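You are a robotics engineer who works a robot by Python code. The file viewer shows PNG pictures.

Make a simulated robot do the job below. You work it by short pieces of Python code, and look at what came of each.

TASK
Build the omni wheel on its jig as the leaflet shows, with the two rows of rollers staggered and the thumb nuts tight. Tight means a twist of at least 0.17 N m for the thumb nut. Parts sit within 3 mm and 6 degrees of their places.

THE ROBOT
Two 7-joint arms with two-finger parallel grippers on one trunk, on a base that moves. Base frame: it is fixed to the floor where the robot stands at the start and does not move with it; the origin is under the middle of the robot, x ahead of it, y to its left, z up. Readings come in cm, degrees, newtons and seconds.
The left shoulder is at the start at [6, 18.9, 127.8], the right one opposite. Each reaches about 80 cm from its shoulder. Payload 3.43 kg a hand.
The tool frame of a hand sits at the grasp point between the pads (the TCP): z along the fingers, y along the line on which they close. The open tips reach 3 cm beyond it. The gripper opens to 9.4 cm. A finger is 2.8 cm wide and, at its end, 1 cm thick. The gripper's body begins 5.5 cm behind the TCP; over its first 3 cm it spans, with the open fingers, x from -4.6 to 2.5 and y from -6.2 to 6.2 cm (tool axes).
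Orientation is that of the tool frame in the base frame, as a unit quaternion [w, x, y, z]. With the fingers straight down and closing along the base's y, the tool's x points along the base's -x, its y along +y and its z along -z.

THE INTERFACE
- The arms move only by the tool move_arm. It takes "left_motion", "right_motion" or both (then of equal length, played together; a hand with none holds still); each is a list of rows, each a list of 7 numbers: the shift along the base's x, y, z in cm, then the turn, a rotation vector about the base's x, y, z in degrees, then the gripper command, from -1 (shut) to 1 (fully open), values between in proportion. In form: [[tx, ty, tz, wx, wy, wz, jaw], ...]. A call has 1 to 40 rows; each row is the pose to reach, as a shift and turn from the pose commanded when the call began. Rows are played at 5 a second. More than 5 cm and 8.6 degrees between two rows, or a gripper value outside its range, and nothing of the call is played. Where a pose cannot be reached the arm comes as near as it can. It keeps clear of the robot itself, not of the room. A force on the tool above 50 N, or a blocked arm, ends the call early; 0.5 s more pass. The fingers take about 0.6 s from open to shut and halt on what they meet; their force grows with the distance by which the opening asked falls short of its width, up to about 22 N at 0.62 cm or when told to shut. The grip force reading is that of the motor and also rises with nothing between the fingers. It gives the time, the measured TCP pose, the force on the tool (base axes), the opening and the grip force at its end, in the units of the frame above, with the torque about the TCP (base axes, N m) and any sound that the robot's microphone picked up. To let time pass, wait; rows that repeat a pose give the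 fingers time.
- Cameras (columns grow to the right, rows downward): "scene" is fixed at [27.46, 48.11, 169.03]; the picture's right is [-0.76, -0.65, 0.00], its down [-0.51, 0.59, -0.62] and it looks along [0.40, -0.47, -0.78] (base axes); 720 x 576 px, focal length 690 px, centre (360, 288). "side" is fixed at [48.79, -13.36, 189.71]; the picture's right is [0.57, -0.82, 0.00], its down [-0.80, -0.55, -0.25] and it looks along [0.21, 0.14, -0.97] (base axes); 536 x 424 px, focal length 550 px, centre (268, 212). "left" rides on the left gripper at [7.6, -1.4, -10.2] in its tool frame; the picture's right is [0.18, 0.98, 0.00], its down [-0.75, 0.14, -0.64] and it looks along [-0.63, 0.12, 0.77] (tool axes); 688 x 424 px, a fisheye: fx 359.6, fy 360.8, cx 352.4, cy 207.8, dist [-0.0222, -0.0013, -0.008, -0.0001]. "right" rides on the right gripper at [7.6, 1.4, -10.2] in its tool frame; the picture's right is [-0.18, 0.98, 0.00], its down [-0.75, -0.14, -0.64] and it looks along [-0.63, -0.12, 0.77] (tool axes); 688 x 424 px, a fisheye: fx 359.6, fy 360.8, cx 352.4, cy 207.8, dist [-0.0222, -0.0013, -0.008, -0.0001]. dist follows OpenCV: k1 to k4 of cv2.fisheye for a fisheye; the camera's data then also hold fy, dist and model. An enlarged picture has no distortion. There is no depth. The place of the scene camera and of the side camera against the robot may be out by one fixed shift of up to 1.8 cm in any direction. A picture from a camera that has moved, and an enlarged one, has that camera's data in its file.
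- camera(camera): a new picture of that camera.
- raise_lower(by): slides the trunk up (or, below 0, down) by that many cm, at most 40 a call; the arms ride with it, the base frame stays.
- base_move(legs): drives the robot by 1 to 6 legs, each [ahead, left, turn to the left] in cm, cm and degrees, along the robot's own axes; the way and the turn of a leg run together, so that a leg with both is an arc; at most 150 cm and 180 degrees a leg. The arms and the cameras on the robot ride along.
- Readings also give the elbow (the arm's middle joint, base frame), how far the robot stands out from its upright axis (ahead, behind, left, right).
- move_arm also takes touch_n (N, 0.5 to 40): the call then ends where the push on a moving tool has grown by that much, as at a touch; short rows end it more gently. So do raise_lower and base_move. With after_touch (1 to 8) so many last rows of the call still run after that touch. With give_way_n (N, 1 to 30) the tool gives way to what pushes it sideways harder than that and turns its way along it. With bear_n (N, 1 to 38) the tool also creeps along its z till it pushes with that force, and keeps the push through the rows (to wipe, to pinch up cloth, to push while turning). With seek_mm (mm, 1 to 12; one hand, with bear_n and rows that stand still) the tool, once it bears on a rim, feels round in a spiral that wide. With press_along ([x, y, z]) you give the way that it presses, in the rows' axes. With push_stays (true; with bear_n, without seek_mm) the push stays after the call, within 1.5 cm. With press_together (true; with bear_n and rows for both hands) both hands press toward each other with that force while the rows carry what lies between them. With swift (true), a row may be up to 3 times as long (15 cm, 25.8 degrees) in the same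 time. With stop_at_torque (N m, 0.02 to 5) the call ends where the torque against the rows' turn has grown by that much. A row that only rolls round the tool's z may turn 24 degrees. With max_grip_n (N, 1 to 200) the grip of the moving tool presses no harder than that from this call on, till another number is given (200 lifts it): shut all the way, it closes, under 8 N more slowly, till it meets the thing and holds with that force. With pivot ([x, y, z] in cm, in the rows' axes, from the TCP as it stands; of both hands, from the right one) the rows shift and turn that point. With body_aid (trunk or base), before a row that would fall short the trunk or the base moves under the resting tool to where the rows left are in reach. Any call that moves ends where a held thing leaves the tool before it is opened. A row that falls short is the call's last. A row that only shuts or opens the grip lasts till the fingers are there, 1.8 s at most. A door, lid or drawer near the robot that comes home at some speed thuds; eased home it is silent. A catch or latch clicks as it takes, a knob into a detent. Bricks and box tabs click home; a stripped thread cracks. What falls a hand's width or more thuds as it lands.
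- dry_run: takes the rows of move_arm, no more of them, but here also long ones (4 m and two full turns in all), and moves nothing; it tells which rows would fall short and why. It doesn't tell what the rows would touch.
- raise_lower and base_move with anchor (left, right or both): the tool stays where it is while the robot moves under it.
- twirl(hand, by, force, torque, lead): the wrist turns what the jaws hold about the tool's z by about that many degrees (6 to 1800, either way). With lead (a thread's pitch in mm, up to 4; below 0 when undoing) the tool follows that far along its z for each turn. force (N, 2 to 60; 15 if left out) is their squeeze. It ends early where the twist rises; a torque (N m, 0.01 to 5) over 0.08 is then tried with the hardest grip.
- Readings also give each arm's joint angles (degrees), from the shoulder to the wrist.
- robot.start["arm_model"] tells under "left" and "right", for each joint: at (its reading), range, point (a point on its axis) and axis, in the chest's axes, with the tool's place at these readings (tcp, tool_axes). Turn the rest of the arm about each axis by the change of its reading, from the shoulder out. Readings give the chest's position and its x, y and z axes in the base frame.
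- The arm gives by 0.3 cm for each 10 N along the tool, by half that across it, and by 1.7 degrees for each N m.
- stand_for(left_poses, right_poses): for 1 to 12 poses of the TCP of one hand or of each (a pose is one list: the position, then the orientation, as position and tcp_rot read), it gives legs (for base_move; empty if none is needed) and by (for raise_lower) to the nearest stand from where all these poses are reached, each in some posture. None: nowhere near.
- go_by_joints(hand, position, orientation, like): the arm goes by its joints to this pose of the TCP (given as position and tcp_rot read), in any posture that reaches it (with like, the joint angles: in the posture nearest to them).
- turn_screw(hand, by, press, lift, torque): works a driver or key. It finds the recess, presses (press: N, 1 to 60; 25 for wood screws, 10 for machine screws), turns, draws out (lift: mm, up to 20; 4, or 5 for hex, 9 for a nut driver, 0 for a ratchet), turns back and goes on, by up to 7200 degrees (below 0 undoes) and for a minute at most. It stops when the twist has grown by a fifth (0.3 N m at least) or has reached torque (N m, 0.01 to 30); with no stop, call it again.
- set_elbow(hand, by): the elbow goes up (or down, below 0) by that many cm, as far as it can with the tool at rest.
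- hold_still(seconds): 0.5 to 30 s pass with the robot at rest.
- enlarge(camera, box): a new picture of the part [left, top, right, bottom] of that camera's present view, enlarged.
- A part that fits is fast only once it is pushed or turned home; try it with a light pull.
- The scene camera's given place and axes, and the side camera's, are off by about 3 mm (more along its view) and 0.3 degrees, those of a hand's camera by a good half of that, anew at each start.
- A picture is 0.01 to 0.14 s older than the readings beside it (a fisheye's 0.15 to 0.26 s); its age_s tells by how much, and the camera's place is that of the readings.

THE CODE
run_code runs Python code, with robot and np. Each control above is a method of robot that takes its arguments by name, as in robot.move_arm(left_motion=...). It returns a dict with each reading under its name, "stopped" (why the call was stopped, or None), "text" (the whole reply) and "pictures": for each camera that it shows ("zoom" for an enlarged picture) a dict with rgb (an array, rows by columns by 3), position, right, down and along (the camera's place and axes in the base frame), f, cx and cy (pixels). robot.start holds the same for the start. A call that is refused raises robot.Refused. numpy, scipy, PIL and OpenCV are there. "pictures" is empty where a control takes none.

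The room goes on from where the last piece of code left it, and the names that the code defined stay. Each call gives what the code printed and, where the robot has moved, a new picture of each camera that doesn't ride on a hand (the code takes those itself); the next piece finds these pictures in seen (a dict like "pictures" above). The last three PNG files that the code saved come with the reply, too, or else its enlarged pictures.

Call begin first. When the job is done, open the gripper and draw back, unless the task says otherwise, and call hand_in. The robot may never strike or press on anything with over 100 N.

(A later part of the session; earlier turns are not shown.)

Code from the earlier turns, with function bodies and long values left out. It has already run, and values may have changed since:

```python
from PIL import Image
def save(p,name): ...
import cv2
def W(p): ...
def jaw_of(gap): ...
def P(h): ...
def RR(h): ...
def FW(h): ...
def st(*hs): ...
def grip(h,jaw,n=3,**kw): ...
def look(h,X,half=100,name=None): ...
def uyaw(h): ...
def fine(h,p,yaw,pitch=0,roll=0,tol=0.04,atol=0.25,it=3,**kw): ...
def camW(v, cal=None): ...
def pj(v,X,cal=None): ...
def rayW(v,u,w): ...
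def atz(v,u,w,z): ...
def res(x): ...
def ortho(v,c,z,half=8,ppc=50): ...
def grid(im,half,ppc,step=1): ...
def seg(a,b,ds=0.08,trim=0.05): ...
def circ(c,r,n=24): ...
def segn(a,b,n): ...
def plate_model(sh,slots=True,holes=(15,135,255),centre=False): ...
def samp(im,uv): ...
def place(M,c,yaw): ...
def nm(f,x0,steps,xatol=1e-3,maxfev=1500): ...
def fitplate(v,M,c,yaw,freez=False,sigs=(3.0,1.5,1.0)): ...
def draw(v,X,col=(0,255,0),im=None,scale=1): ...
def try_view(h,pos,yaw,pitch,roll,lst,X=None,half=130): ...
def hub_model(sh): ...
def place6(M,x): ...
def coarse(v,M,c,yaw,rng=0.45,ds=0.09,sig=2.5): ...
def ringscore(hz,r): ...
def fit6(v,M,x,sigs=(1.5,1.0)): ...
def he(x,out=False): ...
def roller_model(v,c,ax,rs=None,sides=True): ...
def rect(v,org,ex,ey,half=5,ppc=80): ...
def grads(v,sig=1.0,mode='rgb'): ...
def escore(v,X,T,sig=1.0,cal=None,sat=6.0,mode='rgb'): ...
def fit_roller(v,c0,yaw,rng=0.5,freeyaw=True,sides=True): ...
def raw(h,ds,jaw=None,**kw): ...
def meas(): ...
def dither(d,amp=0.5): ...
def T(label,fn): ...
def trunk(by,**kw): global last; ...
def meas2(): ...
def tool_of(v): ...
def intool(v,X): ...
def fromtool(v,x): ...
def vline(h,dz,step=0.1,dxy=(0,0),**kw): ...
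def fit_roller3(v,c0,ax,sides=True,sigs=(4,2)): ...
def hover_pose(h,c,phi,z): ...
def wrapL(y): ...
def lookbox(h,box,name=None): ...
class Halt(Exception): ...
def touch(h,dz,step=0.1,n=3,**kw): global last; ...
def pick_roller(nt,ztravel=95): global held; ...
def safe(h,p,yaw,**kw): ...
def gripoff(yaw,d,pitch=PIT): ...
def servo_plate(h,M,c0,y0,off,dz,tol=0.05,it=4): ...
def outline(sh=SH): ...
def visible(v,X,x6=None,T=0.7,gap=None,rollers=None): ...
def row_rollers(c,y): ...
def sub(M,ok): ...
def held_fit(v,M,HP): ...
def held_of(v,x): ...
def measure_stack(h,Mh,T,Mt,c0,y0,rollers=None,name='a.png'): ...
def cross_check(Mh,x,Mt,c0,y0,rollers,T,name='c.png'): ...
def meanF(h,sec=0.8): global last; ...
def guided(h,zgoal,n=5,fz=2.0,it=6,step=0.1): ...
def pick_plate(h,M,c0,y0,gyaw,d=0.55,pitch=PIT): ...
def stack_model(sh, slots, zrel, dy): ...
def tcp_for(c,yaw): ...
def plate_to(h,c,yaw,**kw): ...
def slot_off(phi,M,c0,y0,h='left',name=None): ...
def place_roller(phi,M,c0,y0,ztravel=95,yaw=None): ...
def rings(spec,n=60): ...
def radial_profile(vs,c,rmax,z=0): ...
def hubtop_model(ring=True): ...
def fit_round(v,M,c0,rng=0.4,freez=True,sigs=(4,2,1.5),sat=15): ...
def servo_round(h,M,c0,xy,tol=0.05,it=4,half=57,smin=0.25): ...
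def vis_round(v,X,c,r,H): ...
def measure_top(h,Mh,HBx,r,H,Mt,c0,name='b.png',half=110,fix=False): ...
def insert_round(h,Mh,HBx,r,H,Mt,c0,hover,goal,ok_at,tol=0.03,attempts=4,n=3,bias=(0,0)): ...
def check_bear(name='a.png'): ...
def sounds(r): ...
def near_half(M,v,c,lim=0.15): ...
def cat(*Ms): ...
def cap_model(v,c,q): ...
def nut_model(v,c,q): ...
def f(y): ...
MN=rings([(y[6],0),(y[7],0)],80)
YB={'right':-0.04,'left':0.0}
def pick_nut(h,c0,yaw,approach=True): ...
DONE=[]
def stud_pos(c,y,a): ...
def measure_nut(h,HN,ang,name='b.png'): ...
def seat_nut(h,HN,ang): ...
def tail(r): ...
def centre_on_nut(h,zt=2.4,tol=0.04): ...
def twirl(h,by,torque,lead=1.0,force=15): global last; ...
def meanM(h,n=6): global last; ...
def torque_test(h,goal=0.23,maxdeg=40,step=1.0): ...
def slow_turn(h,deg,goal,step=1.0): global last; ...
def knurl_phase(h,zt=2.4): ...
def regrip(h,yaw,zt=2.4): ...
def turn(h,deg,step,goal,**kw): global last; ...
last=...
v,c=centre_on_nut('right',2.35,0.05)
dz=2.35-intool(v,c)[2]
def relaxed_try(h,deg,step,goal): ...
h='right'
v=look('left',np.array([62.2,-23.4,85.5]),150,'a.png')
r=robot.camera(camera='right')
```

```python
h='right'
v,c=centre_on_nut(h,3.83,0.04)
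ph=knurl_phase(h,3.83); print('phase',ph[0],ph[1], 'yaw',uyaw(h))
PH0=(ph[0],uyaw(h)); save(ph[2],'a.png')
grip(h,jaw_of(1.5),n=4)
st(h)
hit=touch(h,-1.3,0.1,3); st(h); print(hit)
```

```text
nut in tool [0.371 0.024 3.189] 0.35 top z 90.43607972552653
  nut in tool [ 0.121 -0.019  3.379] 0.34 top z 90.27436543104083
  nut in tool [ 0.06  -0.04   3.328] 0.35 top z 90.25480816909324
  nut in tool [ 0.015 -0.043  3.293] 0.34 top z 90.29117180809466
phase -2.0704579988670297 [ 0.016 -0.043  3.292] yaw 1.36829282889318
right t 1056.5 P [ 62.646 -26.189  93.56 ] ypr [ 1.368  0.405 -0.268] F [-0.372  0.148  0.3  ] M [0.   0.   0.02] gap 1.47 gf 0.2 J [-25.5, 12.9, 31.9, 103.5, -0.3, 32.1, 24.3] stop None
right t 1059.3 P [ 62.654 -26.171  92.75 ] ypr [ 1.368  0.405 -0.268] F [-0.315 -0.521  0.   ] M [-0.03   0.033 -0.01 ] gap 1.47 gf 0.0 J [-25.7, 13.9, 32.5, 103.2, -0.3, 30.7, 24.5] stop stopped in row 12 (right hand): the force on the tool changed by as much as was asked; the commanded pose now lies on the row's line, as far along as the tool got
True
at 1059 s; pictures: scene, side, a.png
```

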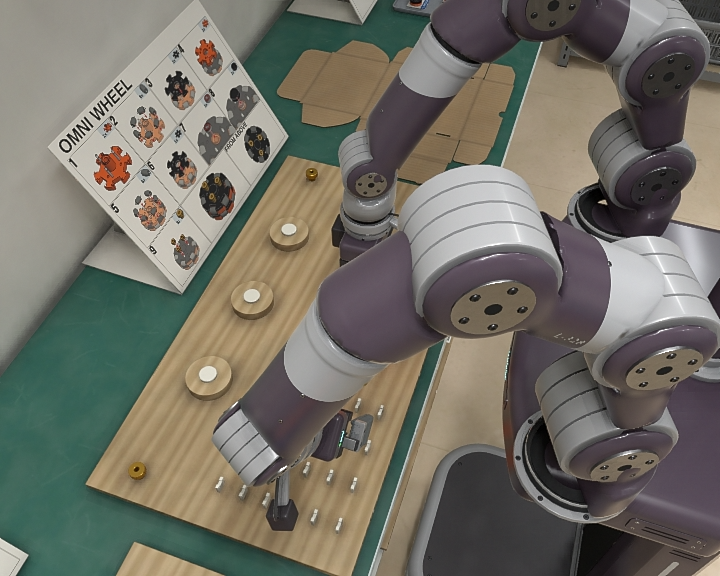

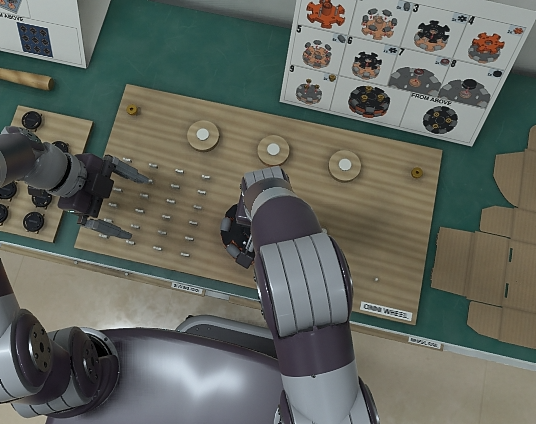

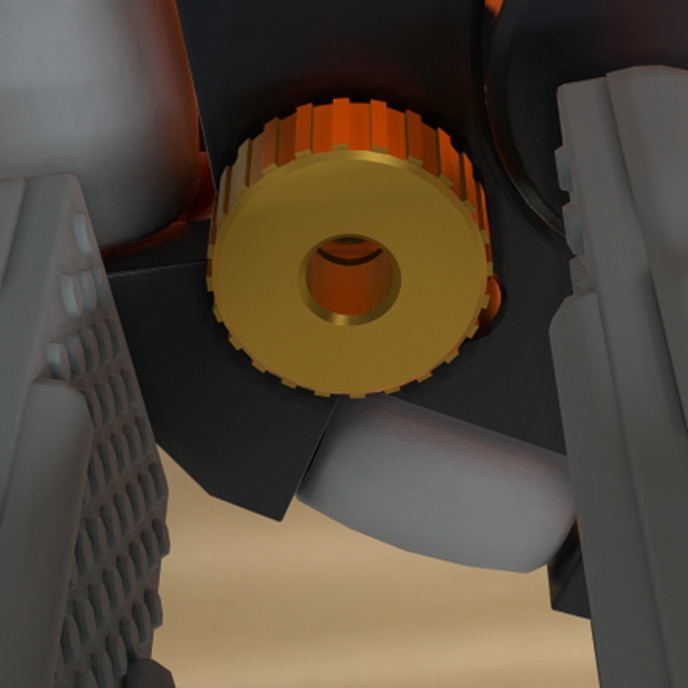

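```python
raw(h,[[0,0,0.3]]*2); grip(h,jaw_of(3.2),n=3)
v=look(h,P(h)-[0,0,3.2],57,'a.png')
c0=np.array([62.96,-26.33,89.75])
im=v['rgb'].copy()
a=np.radians(np.arange(0,360,6))
for r_,z_ in ((1.06,0),(1.06,-0.85),(0.33,0)):
    X=c0+np.c_[r_*np.cos(a),r_*np.sin(a),z_+0*a]
    for u in pj(v,X): cv2.circle(im,(int(round(u[0])),int(round(u[1]))),1,(0,255,0),-1)
Image.fromarray(im).save('b.png'); st(h)
```

```text
right t 1060.9 P [ 62.611 -26.251  93.04 ] ypr [ 1.368  0.293 -0.291] F [-0.354  0.464  0.1  ] M [ 0.002 -0.022 -0.01 ] gap 3.2 gf 0.0 J [-25.5, 13.7, 32.2, 103.2, -0.4, 31.3, 24.3] stop None
at 1061 s; pictures: scene, side, a.png, b.png
```

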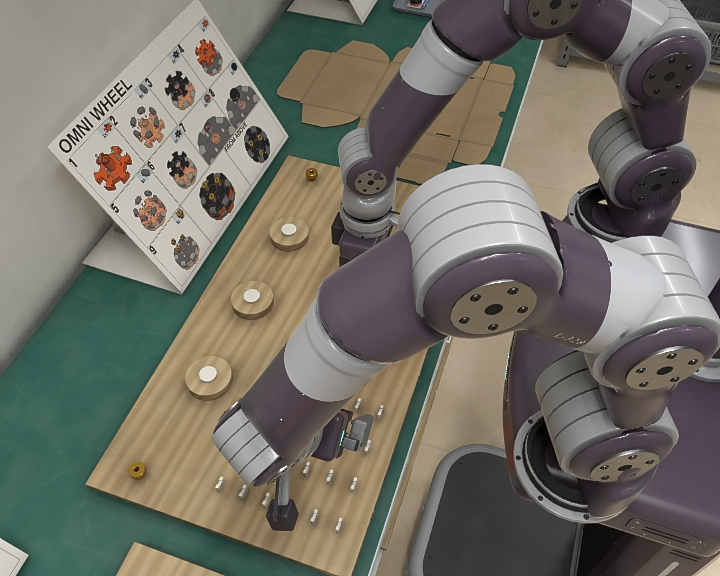

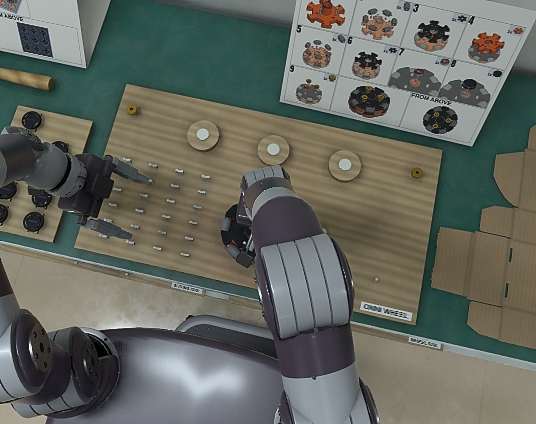

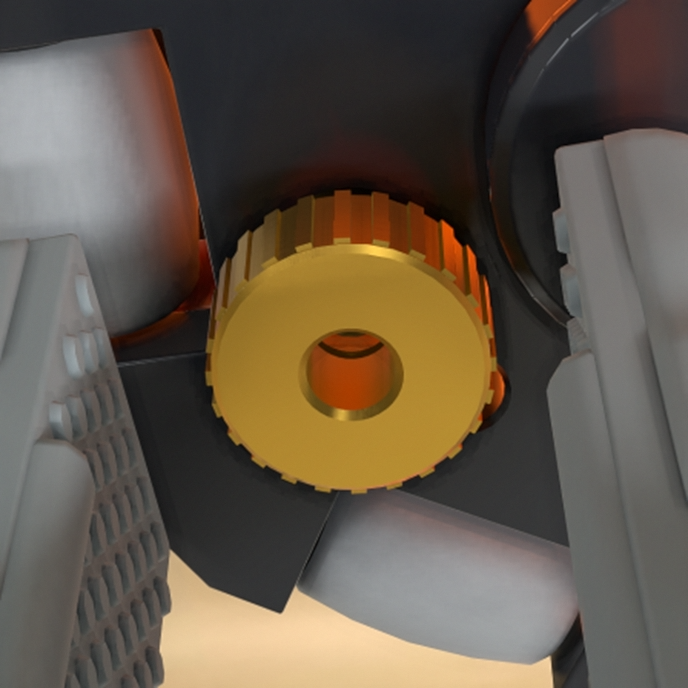

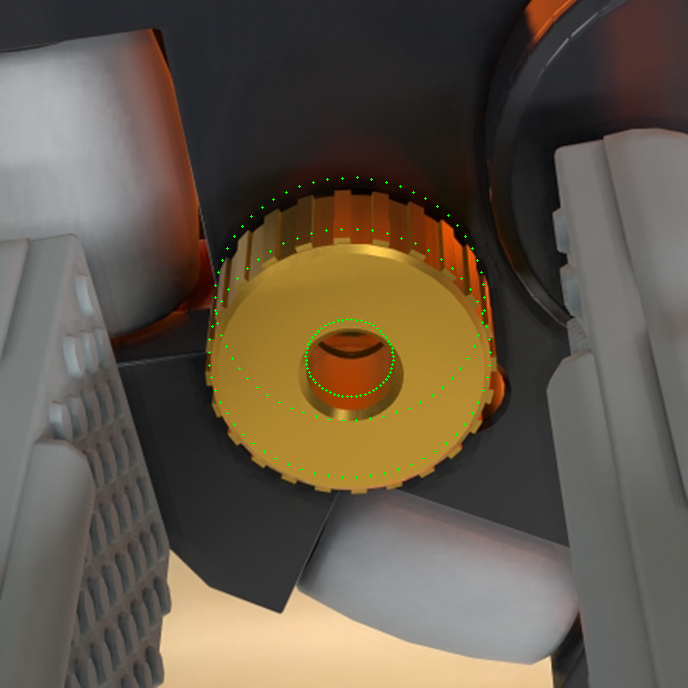

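```python
def nut_xy(h,c0,half=57):
    v=look(h,c0,half)
    c,s=fit_round(v,sub(MN,visible(v,MN[0]+c0,gap=last[h+'_finger_gap']+0.3)),np.array(c0,float),0.25,False)
    return v,c,s
def centre2(h,c0,tol=0.04):
    c=np.array(c0,float)
    for i in range(4):
        v,c,s=nut_xy(h,c); t=intool(v,c); cz=fromtool(v,[0,YB[h],t[2]]); e=c-cz
        print('  nut',c,'in tool',t,round(s,2))
        if s<0.2: save(v,'a.png');raise Halt('poor nut fit')
        if np.linalg.norm(e[:2])<tol: break
        raw(h,[[0.8*e[0],0.8*e[1],0]]*3)
    return v,c
N1=np.array([63.05,-26.38,89.75])
v,N1=centre2(h,N1)
grip(h,jaw_of(1.5),n=4)
hit=touch(h,-0.8,0.1,3); st(h)
for f in (15,28,38):
    raw(h,[[0,0,0]]*6,bear_n=f,push_stays=True); st(h); print(tail(last))
```

```text
nut [ 63.112 -26.34   89.75 ] in tool [-0.393 -0.099  3.464] 0.4
  nut [ 63.029 -26.432  89.75 ] in tool [-0.037 -0.075  3.251] 0.42
  nut [ 62.951 -26.427  89.75 ] in tool [ 0.024 -0.068  3.264] 0.42
right t 1065.2 P [ 62.837 -26.168  92.86 ] ypr [ 1.257  0.046 -0.225] F [ 0.78  -0.203  1.5  ] M [0.013 0.006 0.   ] gap 1.48 gf 0.0 J [-25.4, 14.2, 32.5, 102.8, -0.5, 30.5, 24.3] stop stopped in row 6 (right hand): the force on the tool changed by as much as was asked; the commanded pose now lies on the row's line, as far along as the tool got
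right t 1066.5 P [ 62.852 -26.185  92.82 ] ypr [ 1.37  -0.202 -0.158] F [-0.997 -3.047 15.6  ] M [-0.032  0.056  0.02 ] gap 1.47 gf 0.1 J [-25.3, 14.4, 32.5, 102.6, -0.5, 30.4, 24.2] stop None
right joints allow a turn about the tool's z of: [140.0, -190.0]
right t 1067.9 P [ 62.852 -26.185  92.81 ] ypr [ 1.482 -0.426 -0.204] F [-1.33  -3.883 27.1  ] M [-0.087  0.078  0.05 ] gap 1.47 gf 0.1 J [-25.3, 14.5, 32.5, 102.5, -0.6, 30.2, 24.2] stop None
right joints allow a turn about the tool's z of: [140.0, -190.0]
right t 1069.3 P [ 63.029 -26.148  92.69 ] ypr [ 1.618 -0.426 -0.205] F [-1.721 -3.513 37.9  ] M [0.013 0.059 0.02 ] gap 1.47 gf 0.0 J [-25.2, 14.7, 32.5, 102.4, -0.5, 30.2, 23.9] stop None
right joints allow a turn about the tool's z of: [140.0, -190.0]
at 1069 s; pictures: scene, side, 1349_zoom.png, 1351_zoom.png, 1353_zoom.png
```

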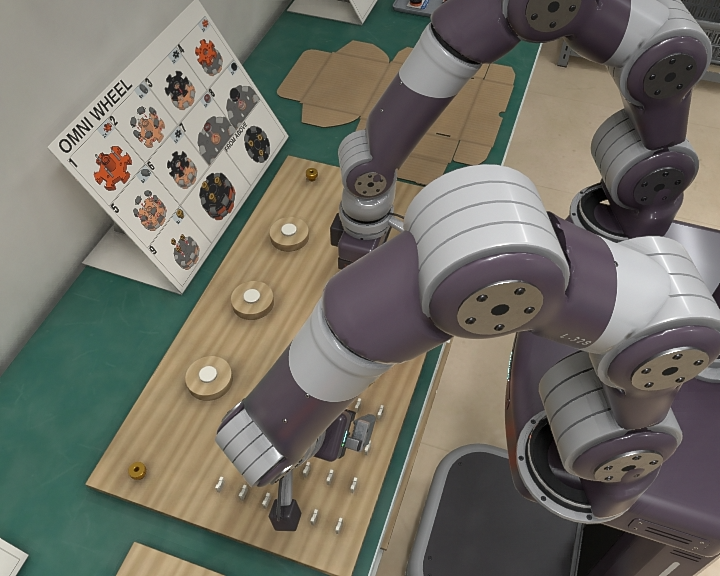

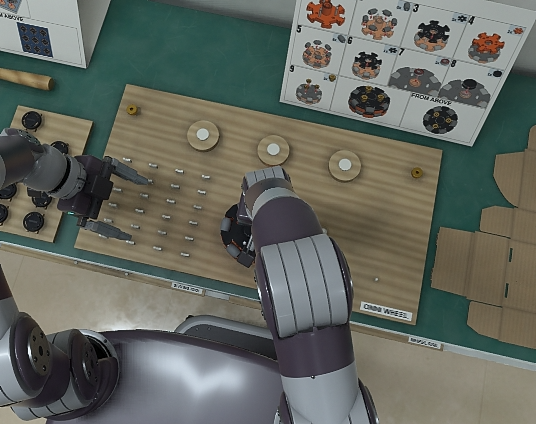

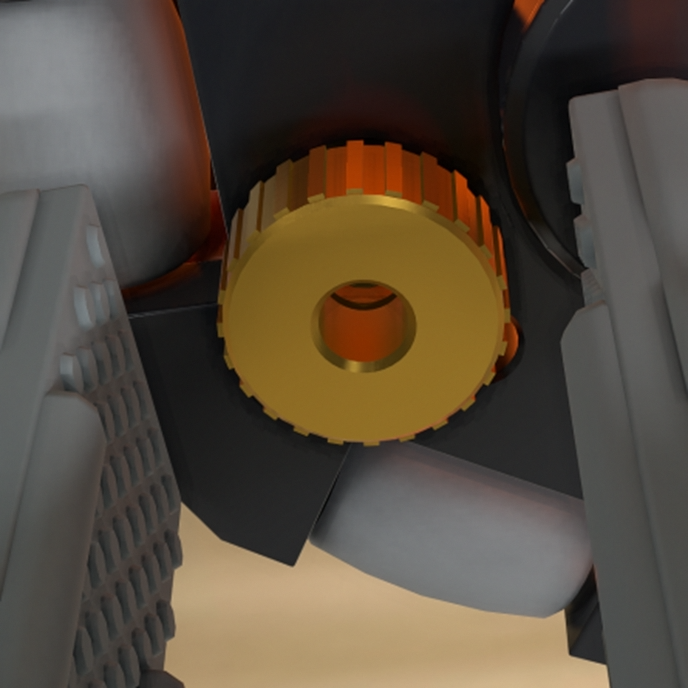

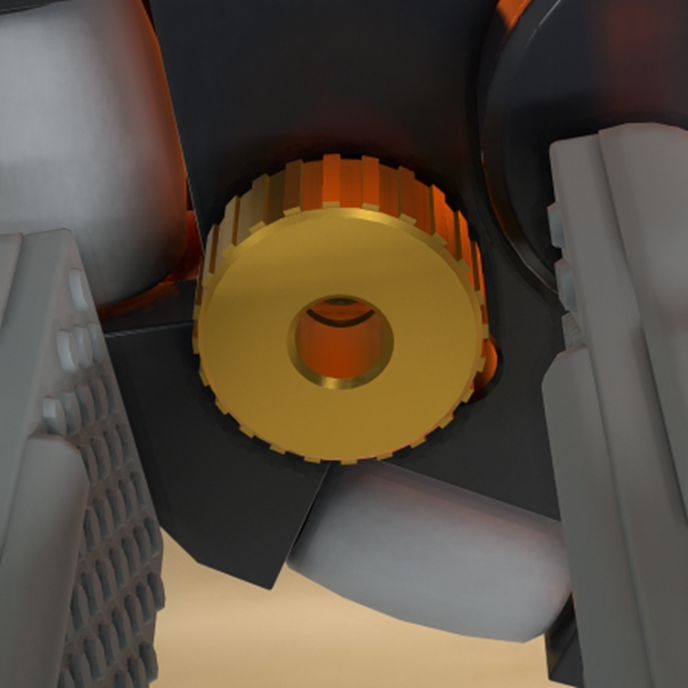

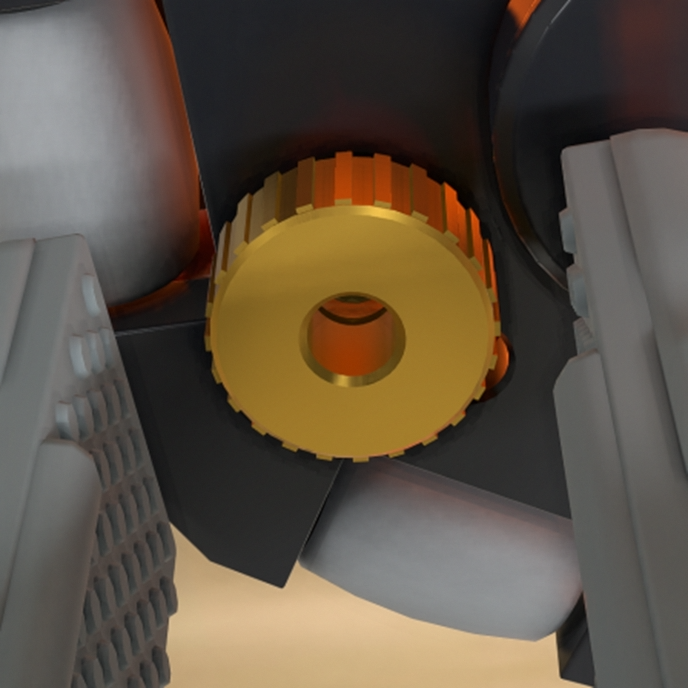

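```python
M0=W(last[h+'_moment'])[2]; print('M0',M0)
s=turn(h,30,2.0,0.18,bear_n=38,push_stays=True); st(h)
```

```text
M0 0.02
  step 2.0 goal 0.18 turned -29.7 M [-0.136  0.011  0.18 ] F [ 1.679 -4.435 37.6  ] gap 1.57 gf 2.1 [] | stop: None
right t 1074.8 P [ 63.134 -26.125  92.76 ] ypr [-28.124  -0.68    0.153] F [ 1.679 -4.435 37.6  ] M [-0.136  0.011  0.18 ] gap 1.57 gf 2.1 J [-25.2, 14.7, 32.5, 102.2, -0.7, 30.2, 54.0] stop None
at 1075 s; pictures: scene, side
```

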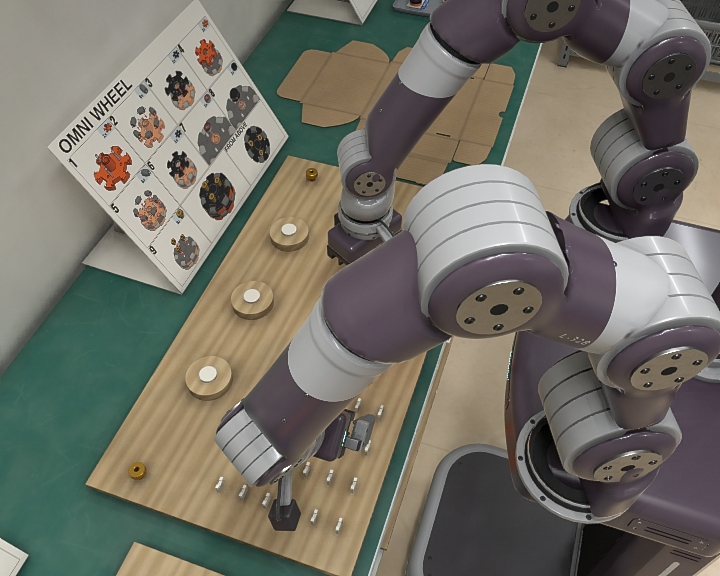

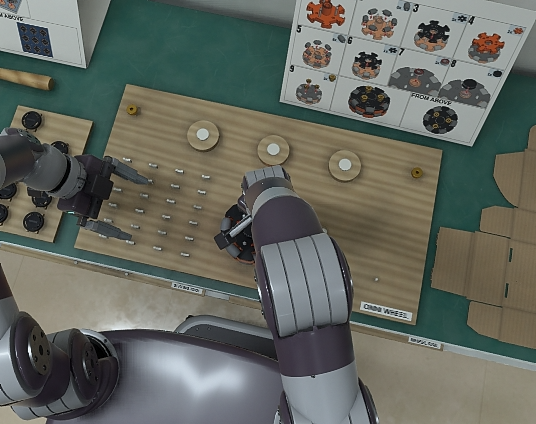

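```python
for i in range(4):
    last=robot.hold_still(seconds=0.5); print(W(last[h+'_moment']),FW(h))
v1=look(h,N1,57,'a.png')
s=turn(h,16,2.0,0.08,bear_n=38,push_stays=True); st(h)
for i in range(4):
    last=robot.hold_still(seconds=0.5); print(W(last[h+'_moment']),FW(h))
v2=look(h,N1,57,'b.png')
```

```text
[-0.117  0.111  0.12 ] [ 0.917 -3.917 38.6  ]
[-0.121  0.048  0.15 ] [ 1.197 -4.566 38.7  ]
[-0.113  0.067  0.11 ] [ 0.713 -4.158 38.9  ]
[-0.136  0.065  0.13 ] [ 2.162 -4.304 38.8  ]
  step 2.0 goal 0.08 turned -4.9 M [-0.009  0.004  0.02 ] F [-0.89  -0.614  2.7  ] gap 1.5 gf 0.4 [] | stop: stopped in row 4 (right hand): the torque grew by the amount asked; the commanded pose is now the measured one
right t 1078.3 P [ 63.326 -26.158  92.71 ] ypr [-33.405  -0.479  -0.181] F [-0.89  -0.614  2.7  ] M [-0.009  0.004  0.02 ] gap 1.5 gf 0.4 J [-25.2, 14.5, 32.3, 102.3, -0.8, 30.8, 59.2] stop stopped in row 4 (right hand): the torque grew by the amount asked; the commanded pose is now the measured one
[0.007 0.019 0.   ] [0.055 0.409 2.   ]
[ 0.007 -0.035  0.05 ] [1.114 0.095 1.7  ]
[0.007 0.019 0.02 ] [0.13  0.056 2.7  ]
[0.03 0.02 0.02] [0.668 0.057 3.4  ]
at 1080 s; pictures: scene, side, a.png, b.png
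```

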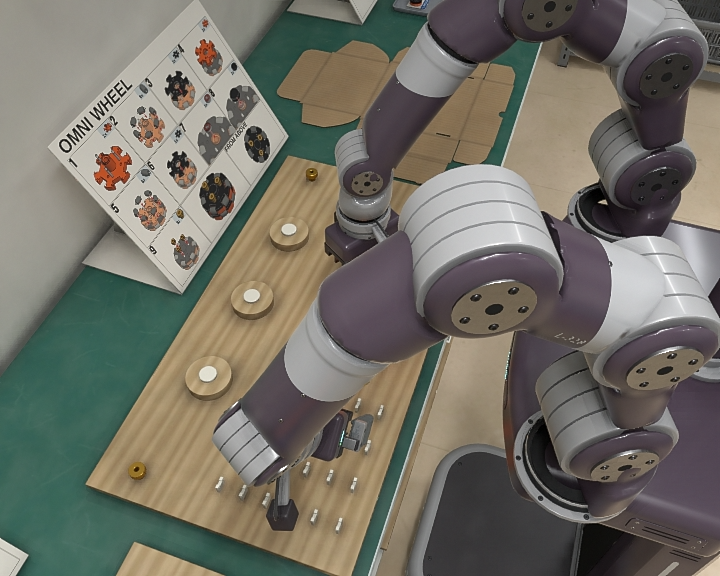

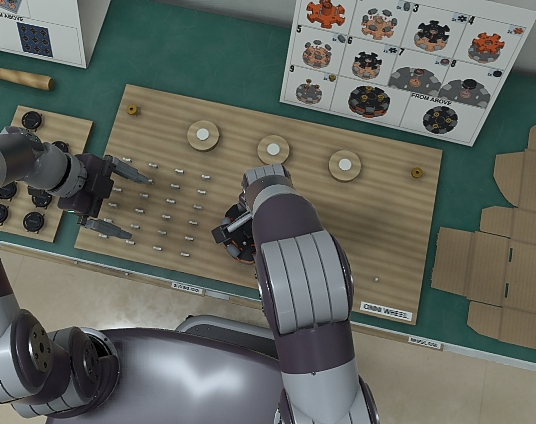

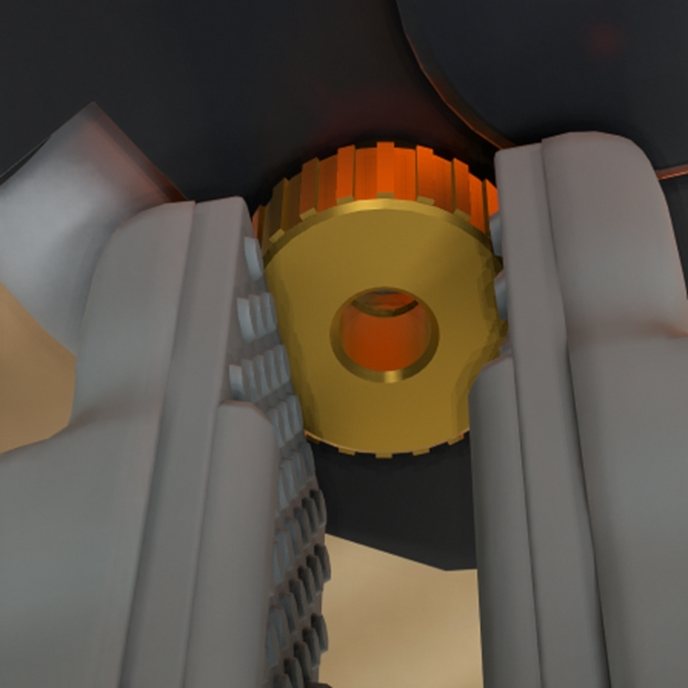

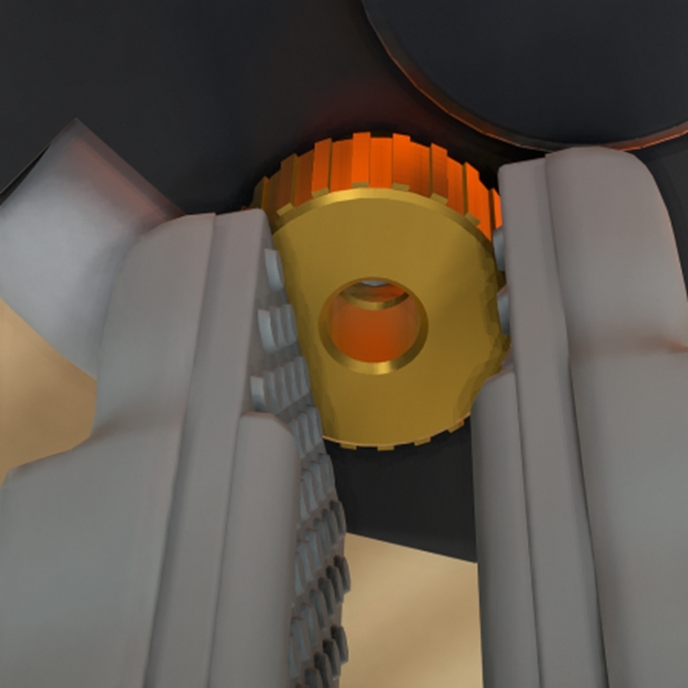

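```python
def phase_w(h,c0):
    v,c,s=nut_xy(h,c0)
    R=tool_of(v)[1];a0=np.arctan2(R[1,0],R[0,0]);a=a0+np.radians(np.arange(-45,45,0.25));g=cv2.GaussianBlur(v['rgb'].astype(np.float32),(0,0),1.0)
    sig=0
    for dz in (0.25,0.4,0.55):
        X=c+np.c_[1.07*np.cos(a),1.07*np.sin(a),-dz+0*a]
        u=samp(g,pj(v,X)).sum(1);sig=sig+np.abs(np.gradient(u))
    z=np.sum((sig-sig.mean())*np.hanning(len(a))*np.exp(1j*24*a))
    return (np.degrees(np.angle(z))/24)%15,c,v
def off_top(h,yaw=None):
    raw(h,[[0,0,0.15],[0,0,0.3],[0,0,0.35]]);grip(h,jaw_of(3.2),n=3)
    if yaw is not None: safe(h,P(h),yaw,hold=2)
def on_top(h,c0,gap=1.8,F=38):
    v,c=centre2(h,c0)
    print('  phase',round(phase_w(h,c)[0],1))
    grip(h,jaw_of(gap),n=4)
    hit=touch(h,-0.9,0.1,3)
    if not hit: raise Halt('no touch')
    raw(h,[[0,0,0]]*8,bear_n=F,push_stays=True); st(h)
    return c
off_top(h,0)
N1=on_top(h,N1,1.8)
print('M0',meanM(h,4))
s=turn(h,30,2.0,0.22,bear_n=38,push_stays=True); st(h)
```

```text
nut [ 63.055 -26.304  89.75 ] in tool [ 0.352 -0.133  3.24 ] 0.41
  nut [ 62.919 -26.411  89.75 ] in tool [ 0.072 -0.069  3.295] 0.41
  nut [ 62.901 -26.327  89.75 ] in tool [ 0.089 -0.024  3.146] 0.41
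  nut [ 62.865 -26.42   89.75 ] in tool [ 0.09  -0.019  3.142] 0.42
  phase 3.8
right t 1090.8 P [ 62.824 -26.12   92.7  ] ypr [ 0.448 -0.472  0.024] F [-1.297 -1.636 37.   ] M [-0.035 -0.007 -0.02 ] gap 1.78 gf 0.1 J [-25.2, 14.4, 32.7, 102.8, -0.3, 29.8, 25.0] stop None
M0 [-0.088  0.003  0.043]
  step 2.0 goal 0.22 turned -30.2 M [-0.236  0.083  0.09 ] F [-1.168 -1.042 38.8  ] gap 1.85 gf 1.3 [] | stop: None
right t 1097.5 P [ 62.787 -26.213  92.67 ] ypr [-29.725  -0.441   0.261] F [-1.168 -1.042 38.8  ] M [-0.236  0.083  0.09 ] gap 1.85 gf 1.3 J [-25.3, 14.5, 32.5, 102.7, -0.3, 29.9, 55.1] stop None
at 1097 s; pictures: scene, side, 1382_zoom.png, 1384_zoom.png, 1386_zoom.png
```

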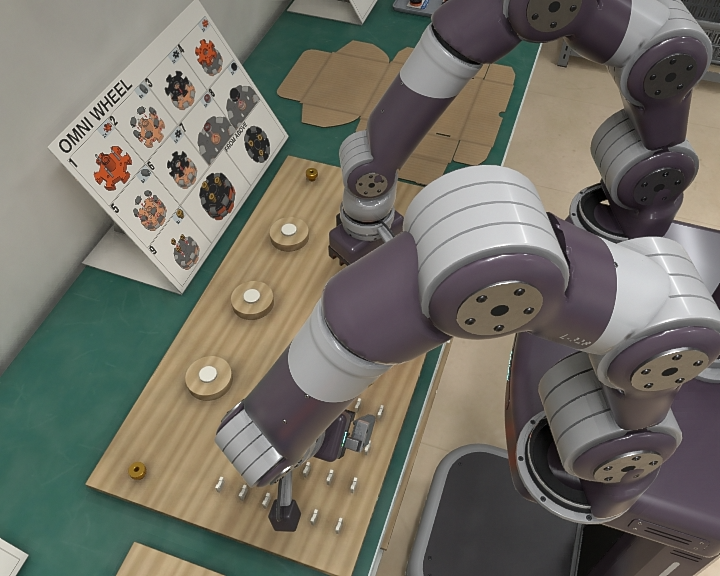

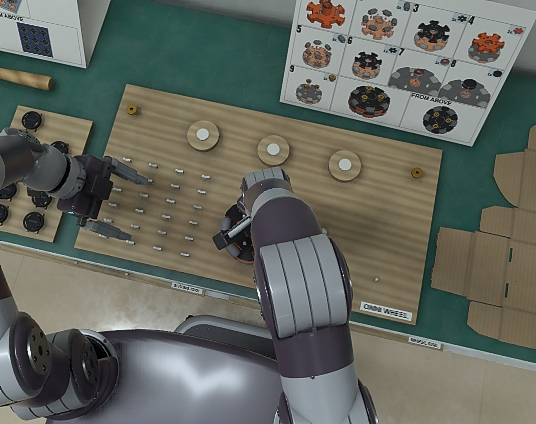

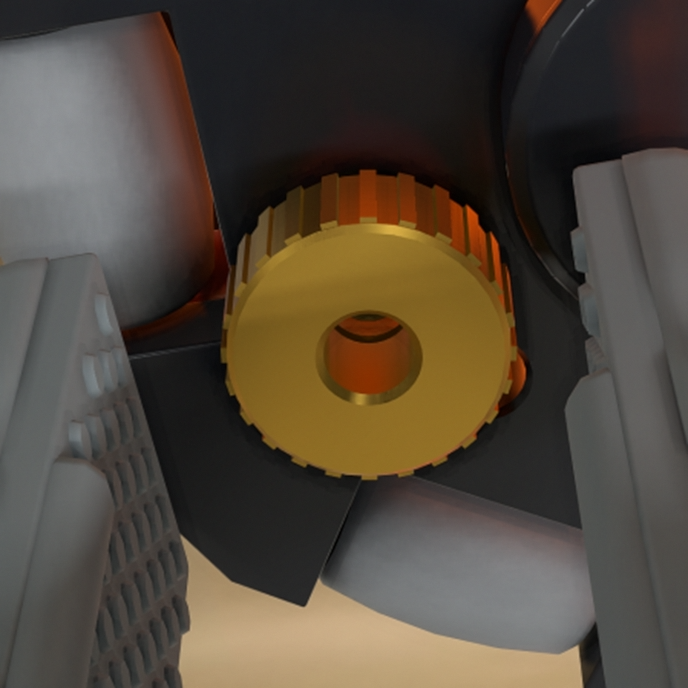

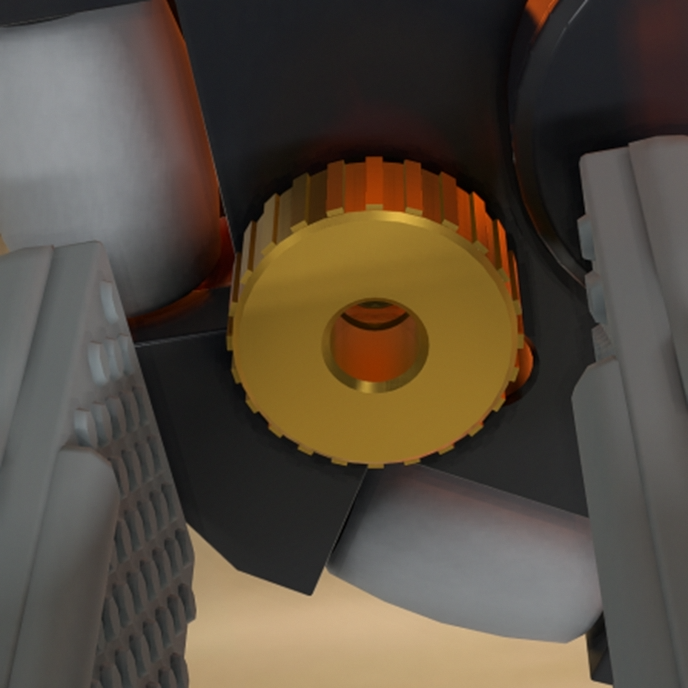

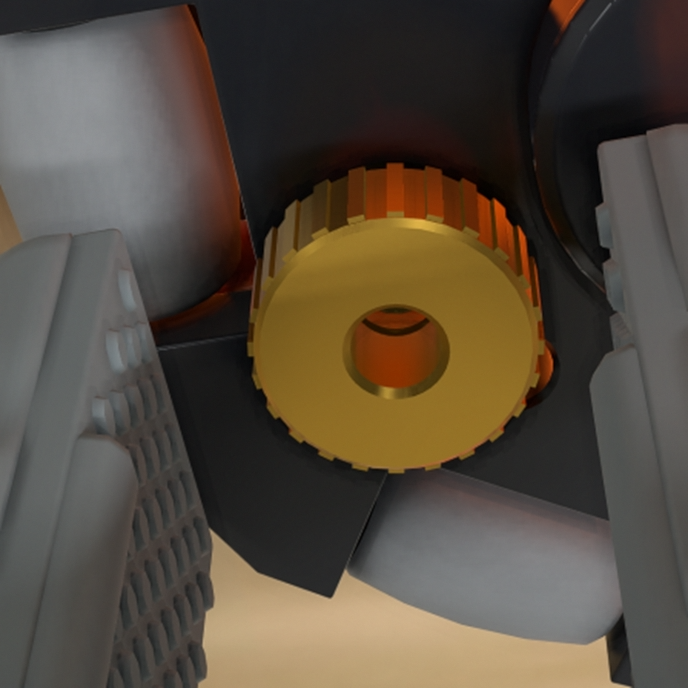

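```python
def wrench(h,n=4):
    global last
    Ms=[];Fs=[]
    for i in range(n):
        last=robot.hold_still(seconds=0.5);Ms.append(W(last[h+'_moment']));Fs.append(W(last[h+'_mean force']))
    return np.mean(Fs,0),np.mean(Ms,0)
def cop(F,M,d=0.03):
    return np.array([(-d*F[0]-M[1])/F[2],(M[0]-d*F[1])/F[2]])*100
def press_rows(h,ds,F=38,**kw):
    return raw(h,ds,bear_n=F,push_stays=True,pivot=[0,0,-3.0],**kw)
def balance(h,F=38,it=4):
    for i in range(it):
        f,m=wrench(h,4);c=cop(f,m)
        R=RR(h);yax=R[:2,1];cy=c@yax
        print('   F',f,'M',m,'cop',c,'along y %.2f'%cy)
        if abs(cy)<0.1 and np.linalg.norm(f[:2])<1.5: break
        # give way to the moment about the fingertips and to the side force
        mt=np.array([c[1],-c[0]])*f[2]/100
        rot=mt*2.0; d=f[:2]*0.012
        press_rows(h,[[d[0],d[1],0,rot[0],rot[1],0]]*4,F)
    return f,m
off_top(h,0)
N1=on_top(h,N1,1.7)
f,m=balance(h)
v=look(h,N1,57,'a.png')
```

```text
nut [ 62.997 -26.284  89.75 ] in tool [ 0.246 -0.244  2.05 ] 0.46
  nut [ 62.988 -26.485  89.75 ] in tool [-0.059 -0.093  2.157] 0.52
  nut [ 63.016 -26.488  89.75 ] in tool [-0.08  -0.095  2.154] 0.52
  nut [ 63.018 -26.346  89.75 ] in tool [-0.081 -0.087  2.155] 0.51
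  phase 3.0
right t 1108.5 P [ 62.877 -26.313  91.75 ] ypr [ 0.311 -0.241  1.237] F [-0.758 -1.635 35.9  ] M [0.36  0.147 0.04 ] gap 2.11 gf 12.5 J [-24.2, 15.1, 33.5, 102.7, 2.4, 28.1, 21.6] stop None
   F [ 0.075 -0.832 36.575] M [0.385 0.175 0.045] cop [-0.485  1.12 ] along y 1.12
   F [-0.459 -0.07  38.667] M [0.372 0.204 0.102] cop [-0.493  0.967] along y 0.97
   F [-0.51   0.51  38.183] M [0.39  0.176 0.047] cop [-0.42   0.982] along y 0.98
   F [-0.426  0.659 38.047] M [0.384 0.173 0.033] cop [-0.421  0.956] along y 0.96
at 1121 s; pictures: scene, side, a.png
```

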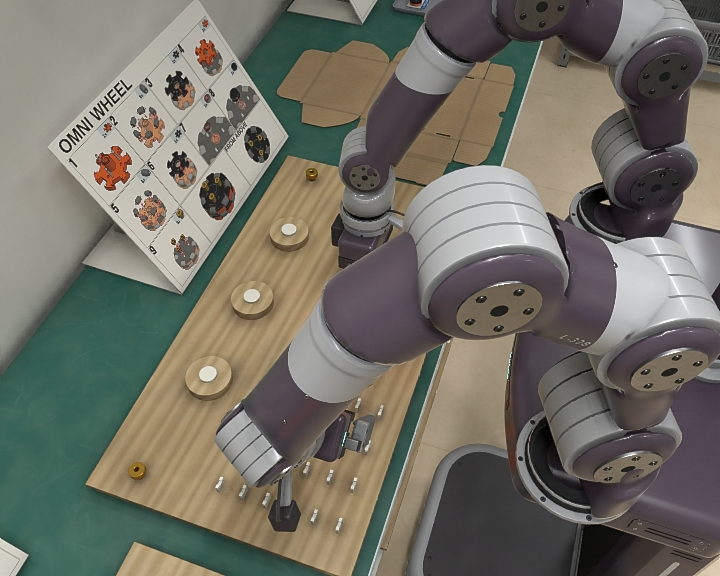

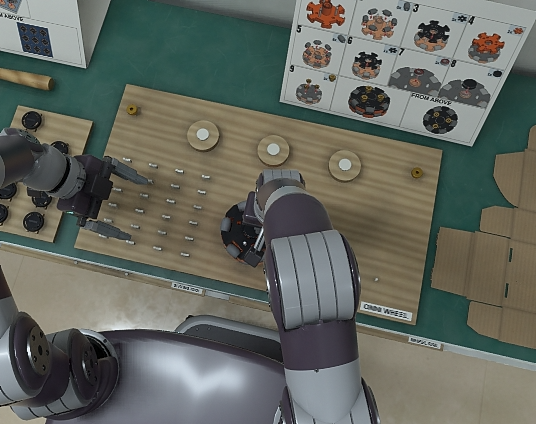

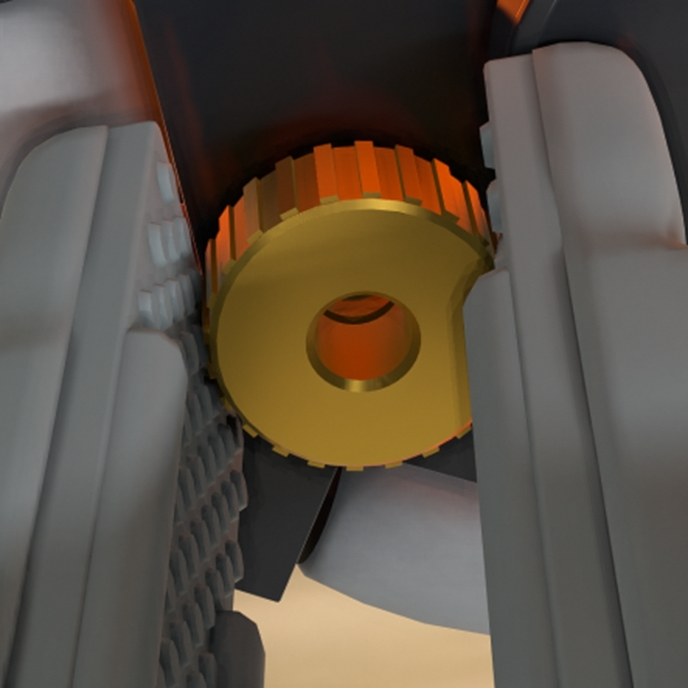

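```python
def unload(h):
    for i in range(8):
        if FW(h)[2]<3: break
        d=min(0.6,max(0.1,FW(h)[2]*0.025))
        raw(h,[[0,0,d/2],[0,0,d],[0,0,d]]); print('   unload',P(h),FW(h))
unload(h)
grip(h,jaw_of(3.4),n=3); st(h)
raw(h,[[0,0,0.5],[0,0,1.0],[0,0,1.8],[0,0,2.5],[0,0,2.5]]); st(h)
safe(h,[63.0,-26.38,95.0],-40,hold=2)
va=look(h,np.array([62.27,-23.48,88.5]),90,'a.png')
vb=look('left',np.array([62.2,-23.4,88]),60,'b.png')
```

```text
unload [ 63.04  -26.443  91.77 ] [ 0.795  1.728 23.2  ]
   unload [ 63.044 -26.434  91.79 ] [1.441 4.162 8.4  ]
   unload [ 63.04  -26.443  91.8  ] [2.478 5.687 4.   ]
   unload [ 63.027 -26.448  91.82 ] [3.351 5.447 0.7  ]
right t 1125.2 P [ 63.037 -26.452  91.84 ] ypr [0.386 1.658 3.477] F [ 0.577 -0.983  0.4  ] M [ 0.004  0.009 -0.03 ] gap 3.39 gf 0.0 J [-22.5, 15.2, 33.4, 102.4, 7.8, 29.4, 15.3] stop None
right t 1126.3 P [ 62.842 -26.644  94.2  ] ypr [0.281 1.886 3.519] F [-0.131  0.483 -0.1  ] M [-0.024  0.02  -0.02 ] gap 3.4 gf 0.0 J [-22.3, 12.3, 31.7, 103.6, 7.1, 32.9, 16.0] stop None
at 1128 s; pictures: scene, side, a.png, b.png
```

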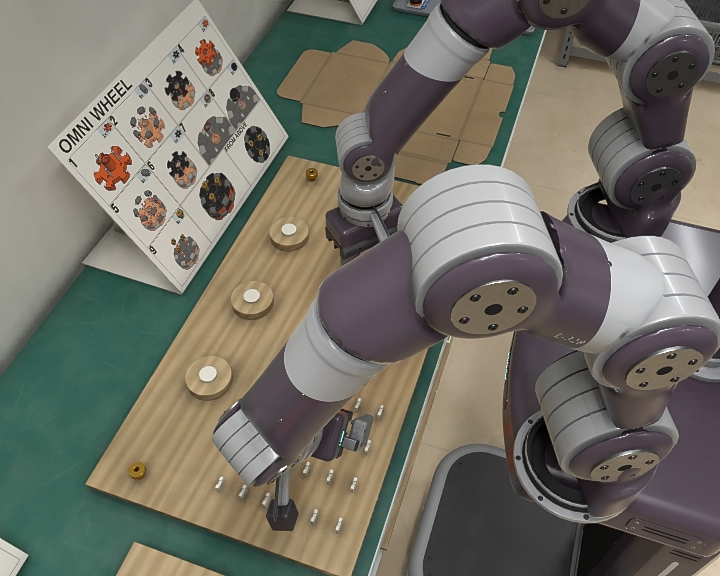

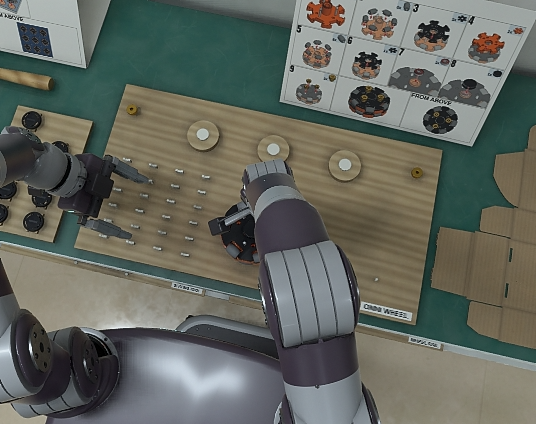

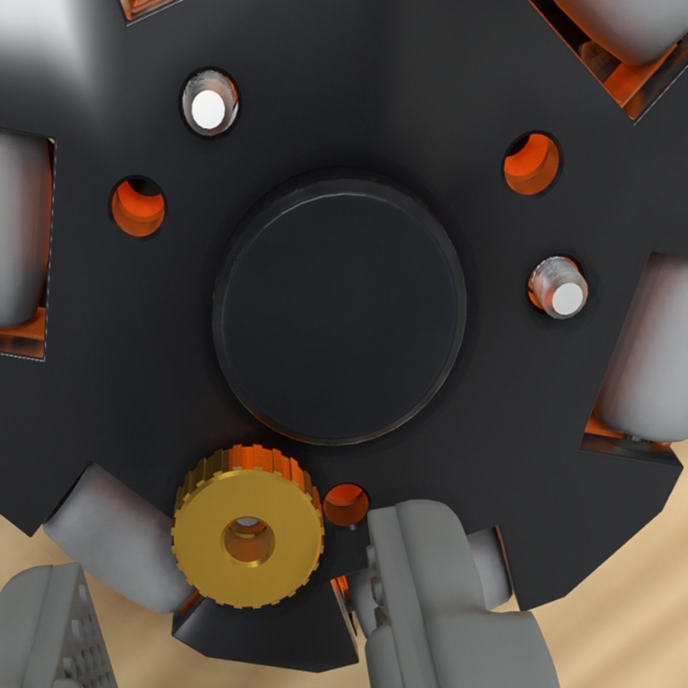

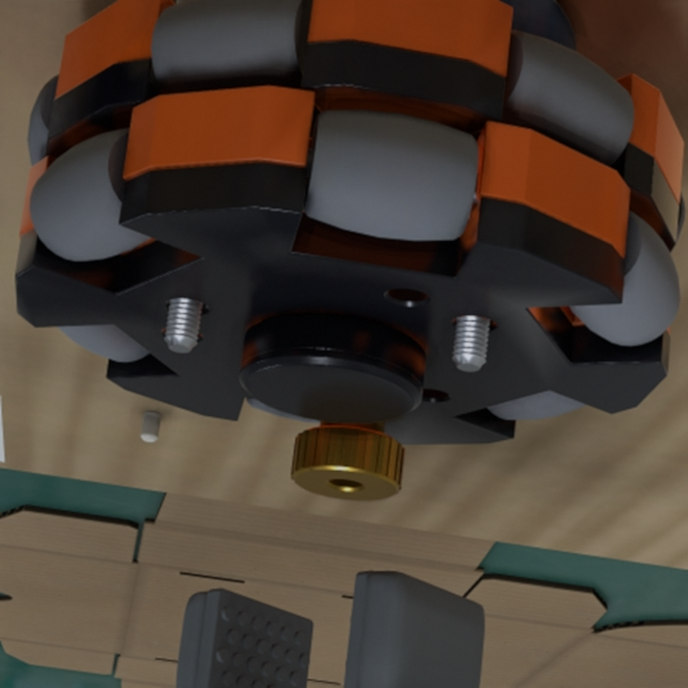

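```python
def unload(h):
    for i in range(8):
        f=FW(h)[2]
        if f<3: break
        d=min(1.0,max(0.1,f*0.027))
        raw(h,[[0,0,d/2],[0,0,d],[0,0,d]])
def off_top(h,c0,yaw=None):
    unload(h); raw(h,[[0,0,0.2],[0,0,0.4],[0,0,0.4]])
    if P(h)[2]<c0[2]+3.15: raise Halt('still low')
    grip(h,jaw_of(3.2),n=3)
    if yaw is not None: safe(h,[c0[0],c0[1],c0[2]+3.4],yaw,hold=2)
def on_top(h,c0,gap=1.7,F=38):
    v,c=centre2(h,c0)
    if intool(v,c)[2]<3.1: raise Halt('too low')
    print('  phase',round(phase_w(h,c)[0],1))
    grip(h,jaw_of(gap),n=4)
    hit=touch(h,-0.9,0.1,3)
    if not hit or abs(P(h)[2]-3-c0[2])>0.25: raise Halt('no touch on top')
    raw(h,[[0,0,0]]*8,bear_n=F,push_stays=True); st(h)
    return c
N1=np.array([63.0,-26.38,89.75])
safe(h,[63.0,-26.38,93.2],0,step=1,hold=2)
N1=on_top(h,N1,1.7)
f,m=balance(h); st(h)
v=look(h,N1,57,'a.png')
```

```text
nut [ 62.942 -26.382  89.75 ] in tool [0.016 0.059 3.401] 0.39
  nut [ 63.052 -26.259  89.75 ] in tool [-0.109  0.004  3.536] 0.41
  nut [ 63.021 -26.255  89.75 ] in tool [ 0.056 -0.07   3.522] 0.39
  nut [ 63.021 -26.258  89.75 ] in tool [ 0.052 -0.063  3.512] 0.4
  phase 3.6
right t 1137.8 P [ 63.014 -26.293  92.72 ] ypr [ 0.2   -0.493  0.138] F [-1.719 -4.59  36.8  ] M [-0.065  0.08  -0.01 ] gap 1.72 gf 0.4 J [-25.0, 14.8, 32.0, 103.1, -0.1, 29.8, 24.7] stop None
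   F [-0.865 -4.838 36.462] M [-0.054  0.073  0.015] cop [-0.128  0.249] along y 0.25
   F [-1.569 -2.3   36.105] M [-0.059  0.061  0.025] cop [-0.039  0.028] along y 0.03
   F [-1.499 -2.557 38.305] M [-0.058  0.063  0.013] cop [-0.048  0.048] along y 0.05
   F [ 0.455 -1.871 38.14 ] M [-0.039  0.031  0.002] cop [-0.118  0.046] along y 0.05
right t 1149.9 P [ 63.085 -26.385  92.72 ] ypr [ 0.086 -0.355  0.632] F [ 0.821 -2.264 37.2  ] M [-0.056  0.022  0.02 ] gap 1.72 gf 0.8 J [-24.6, 14.6, 32.1, 103.3, 0.9, 29.5, 23.6] stop None
at 1150 s; pictures: scene, side, a.png
```

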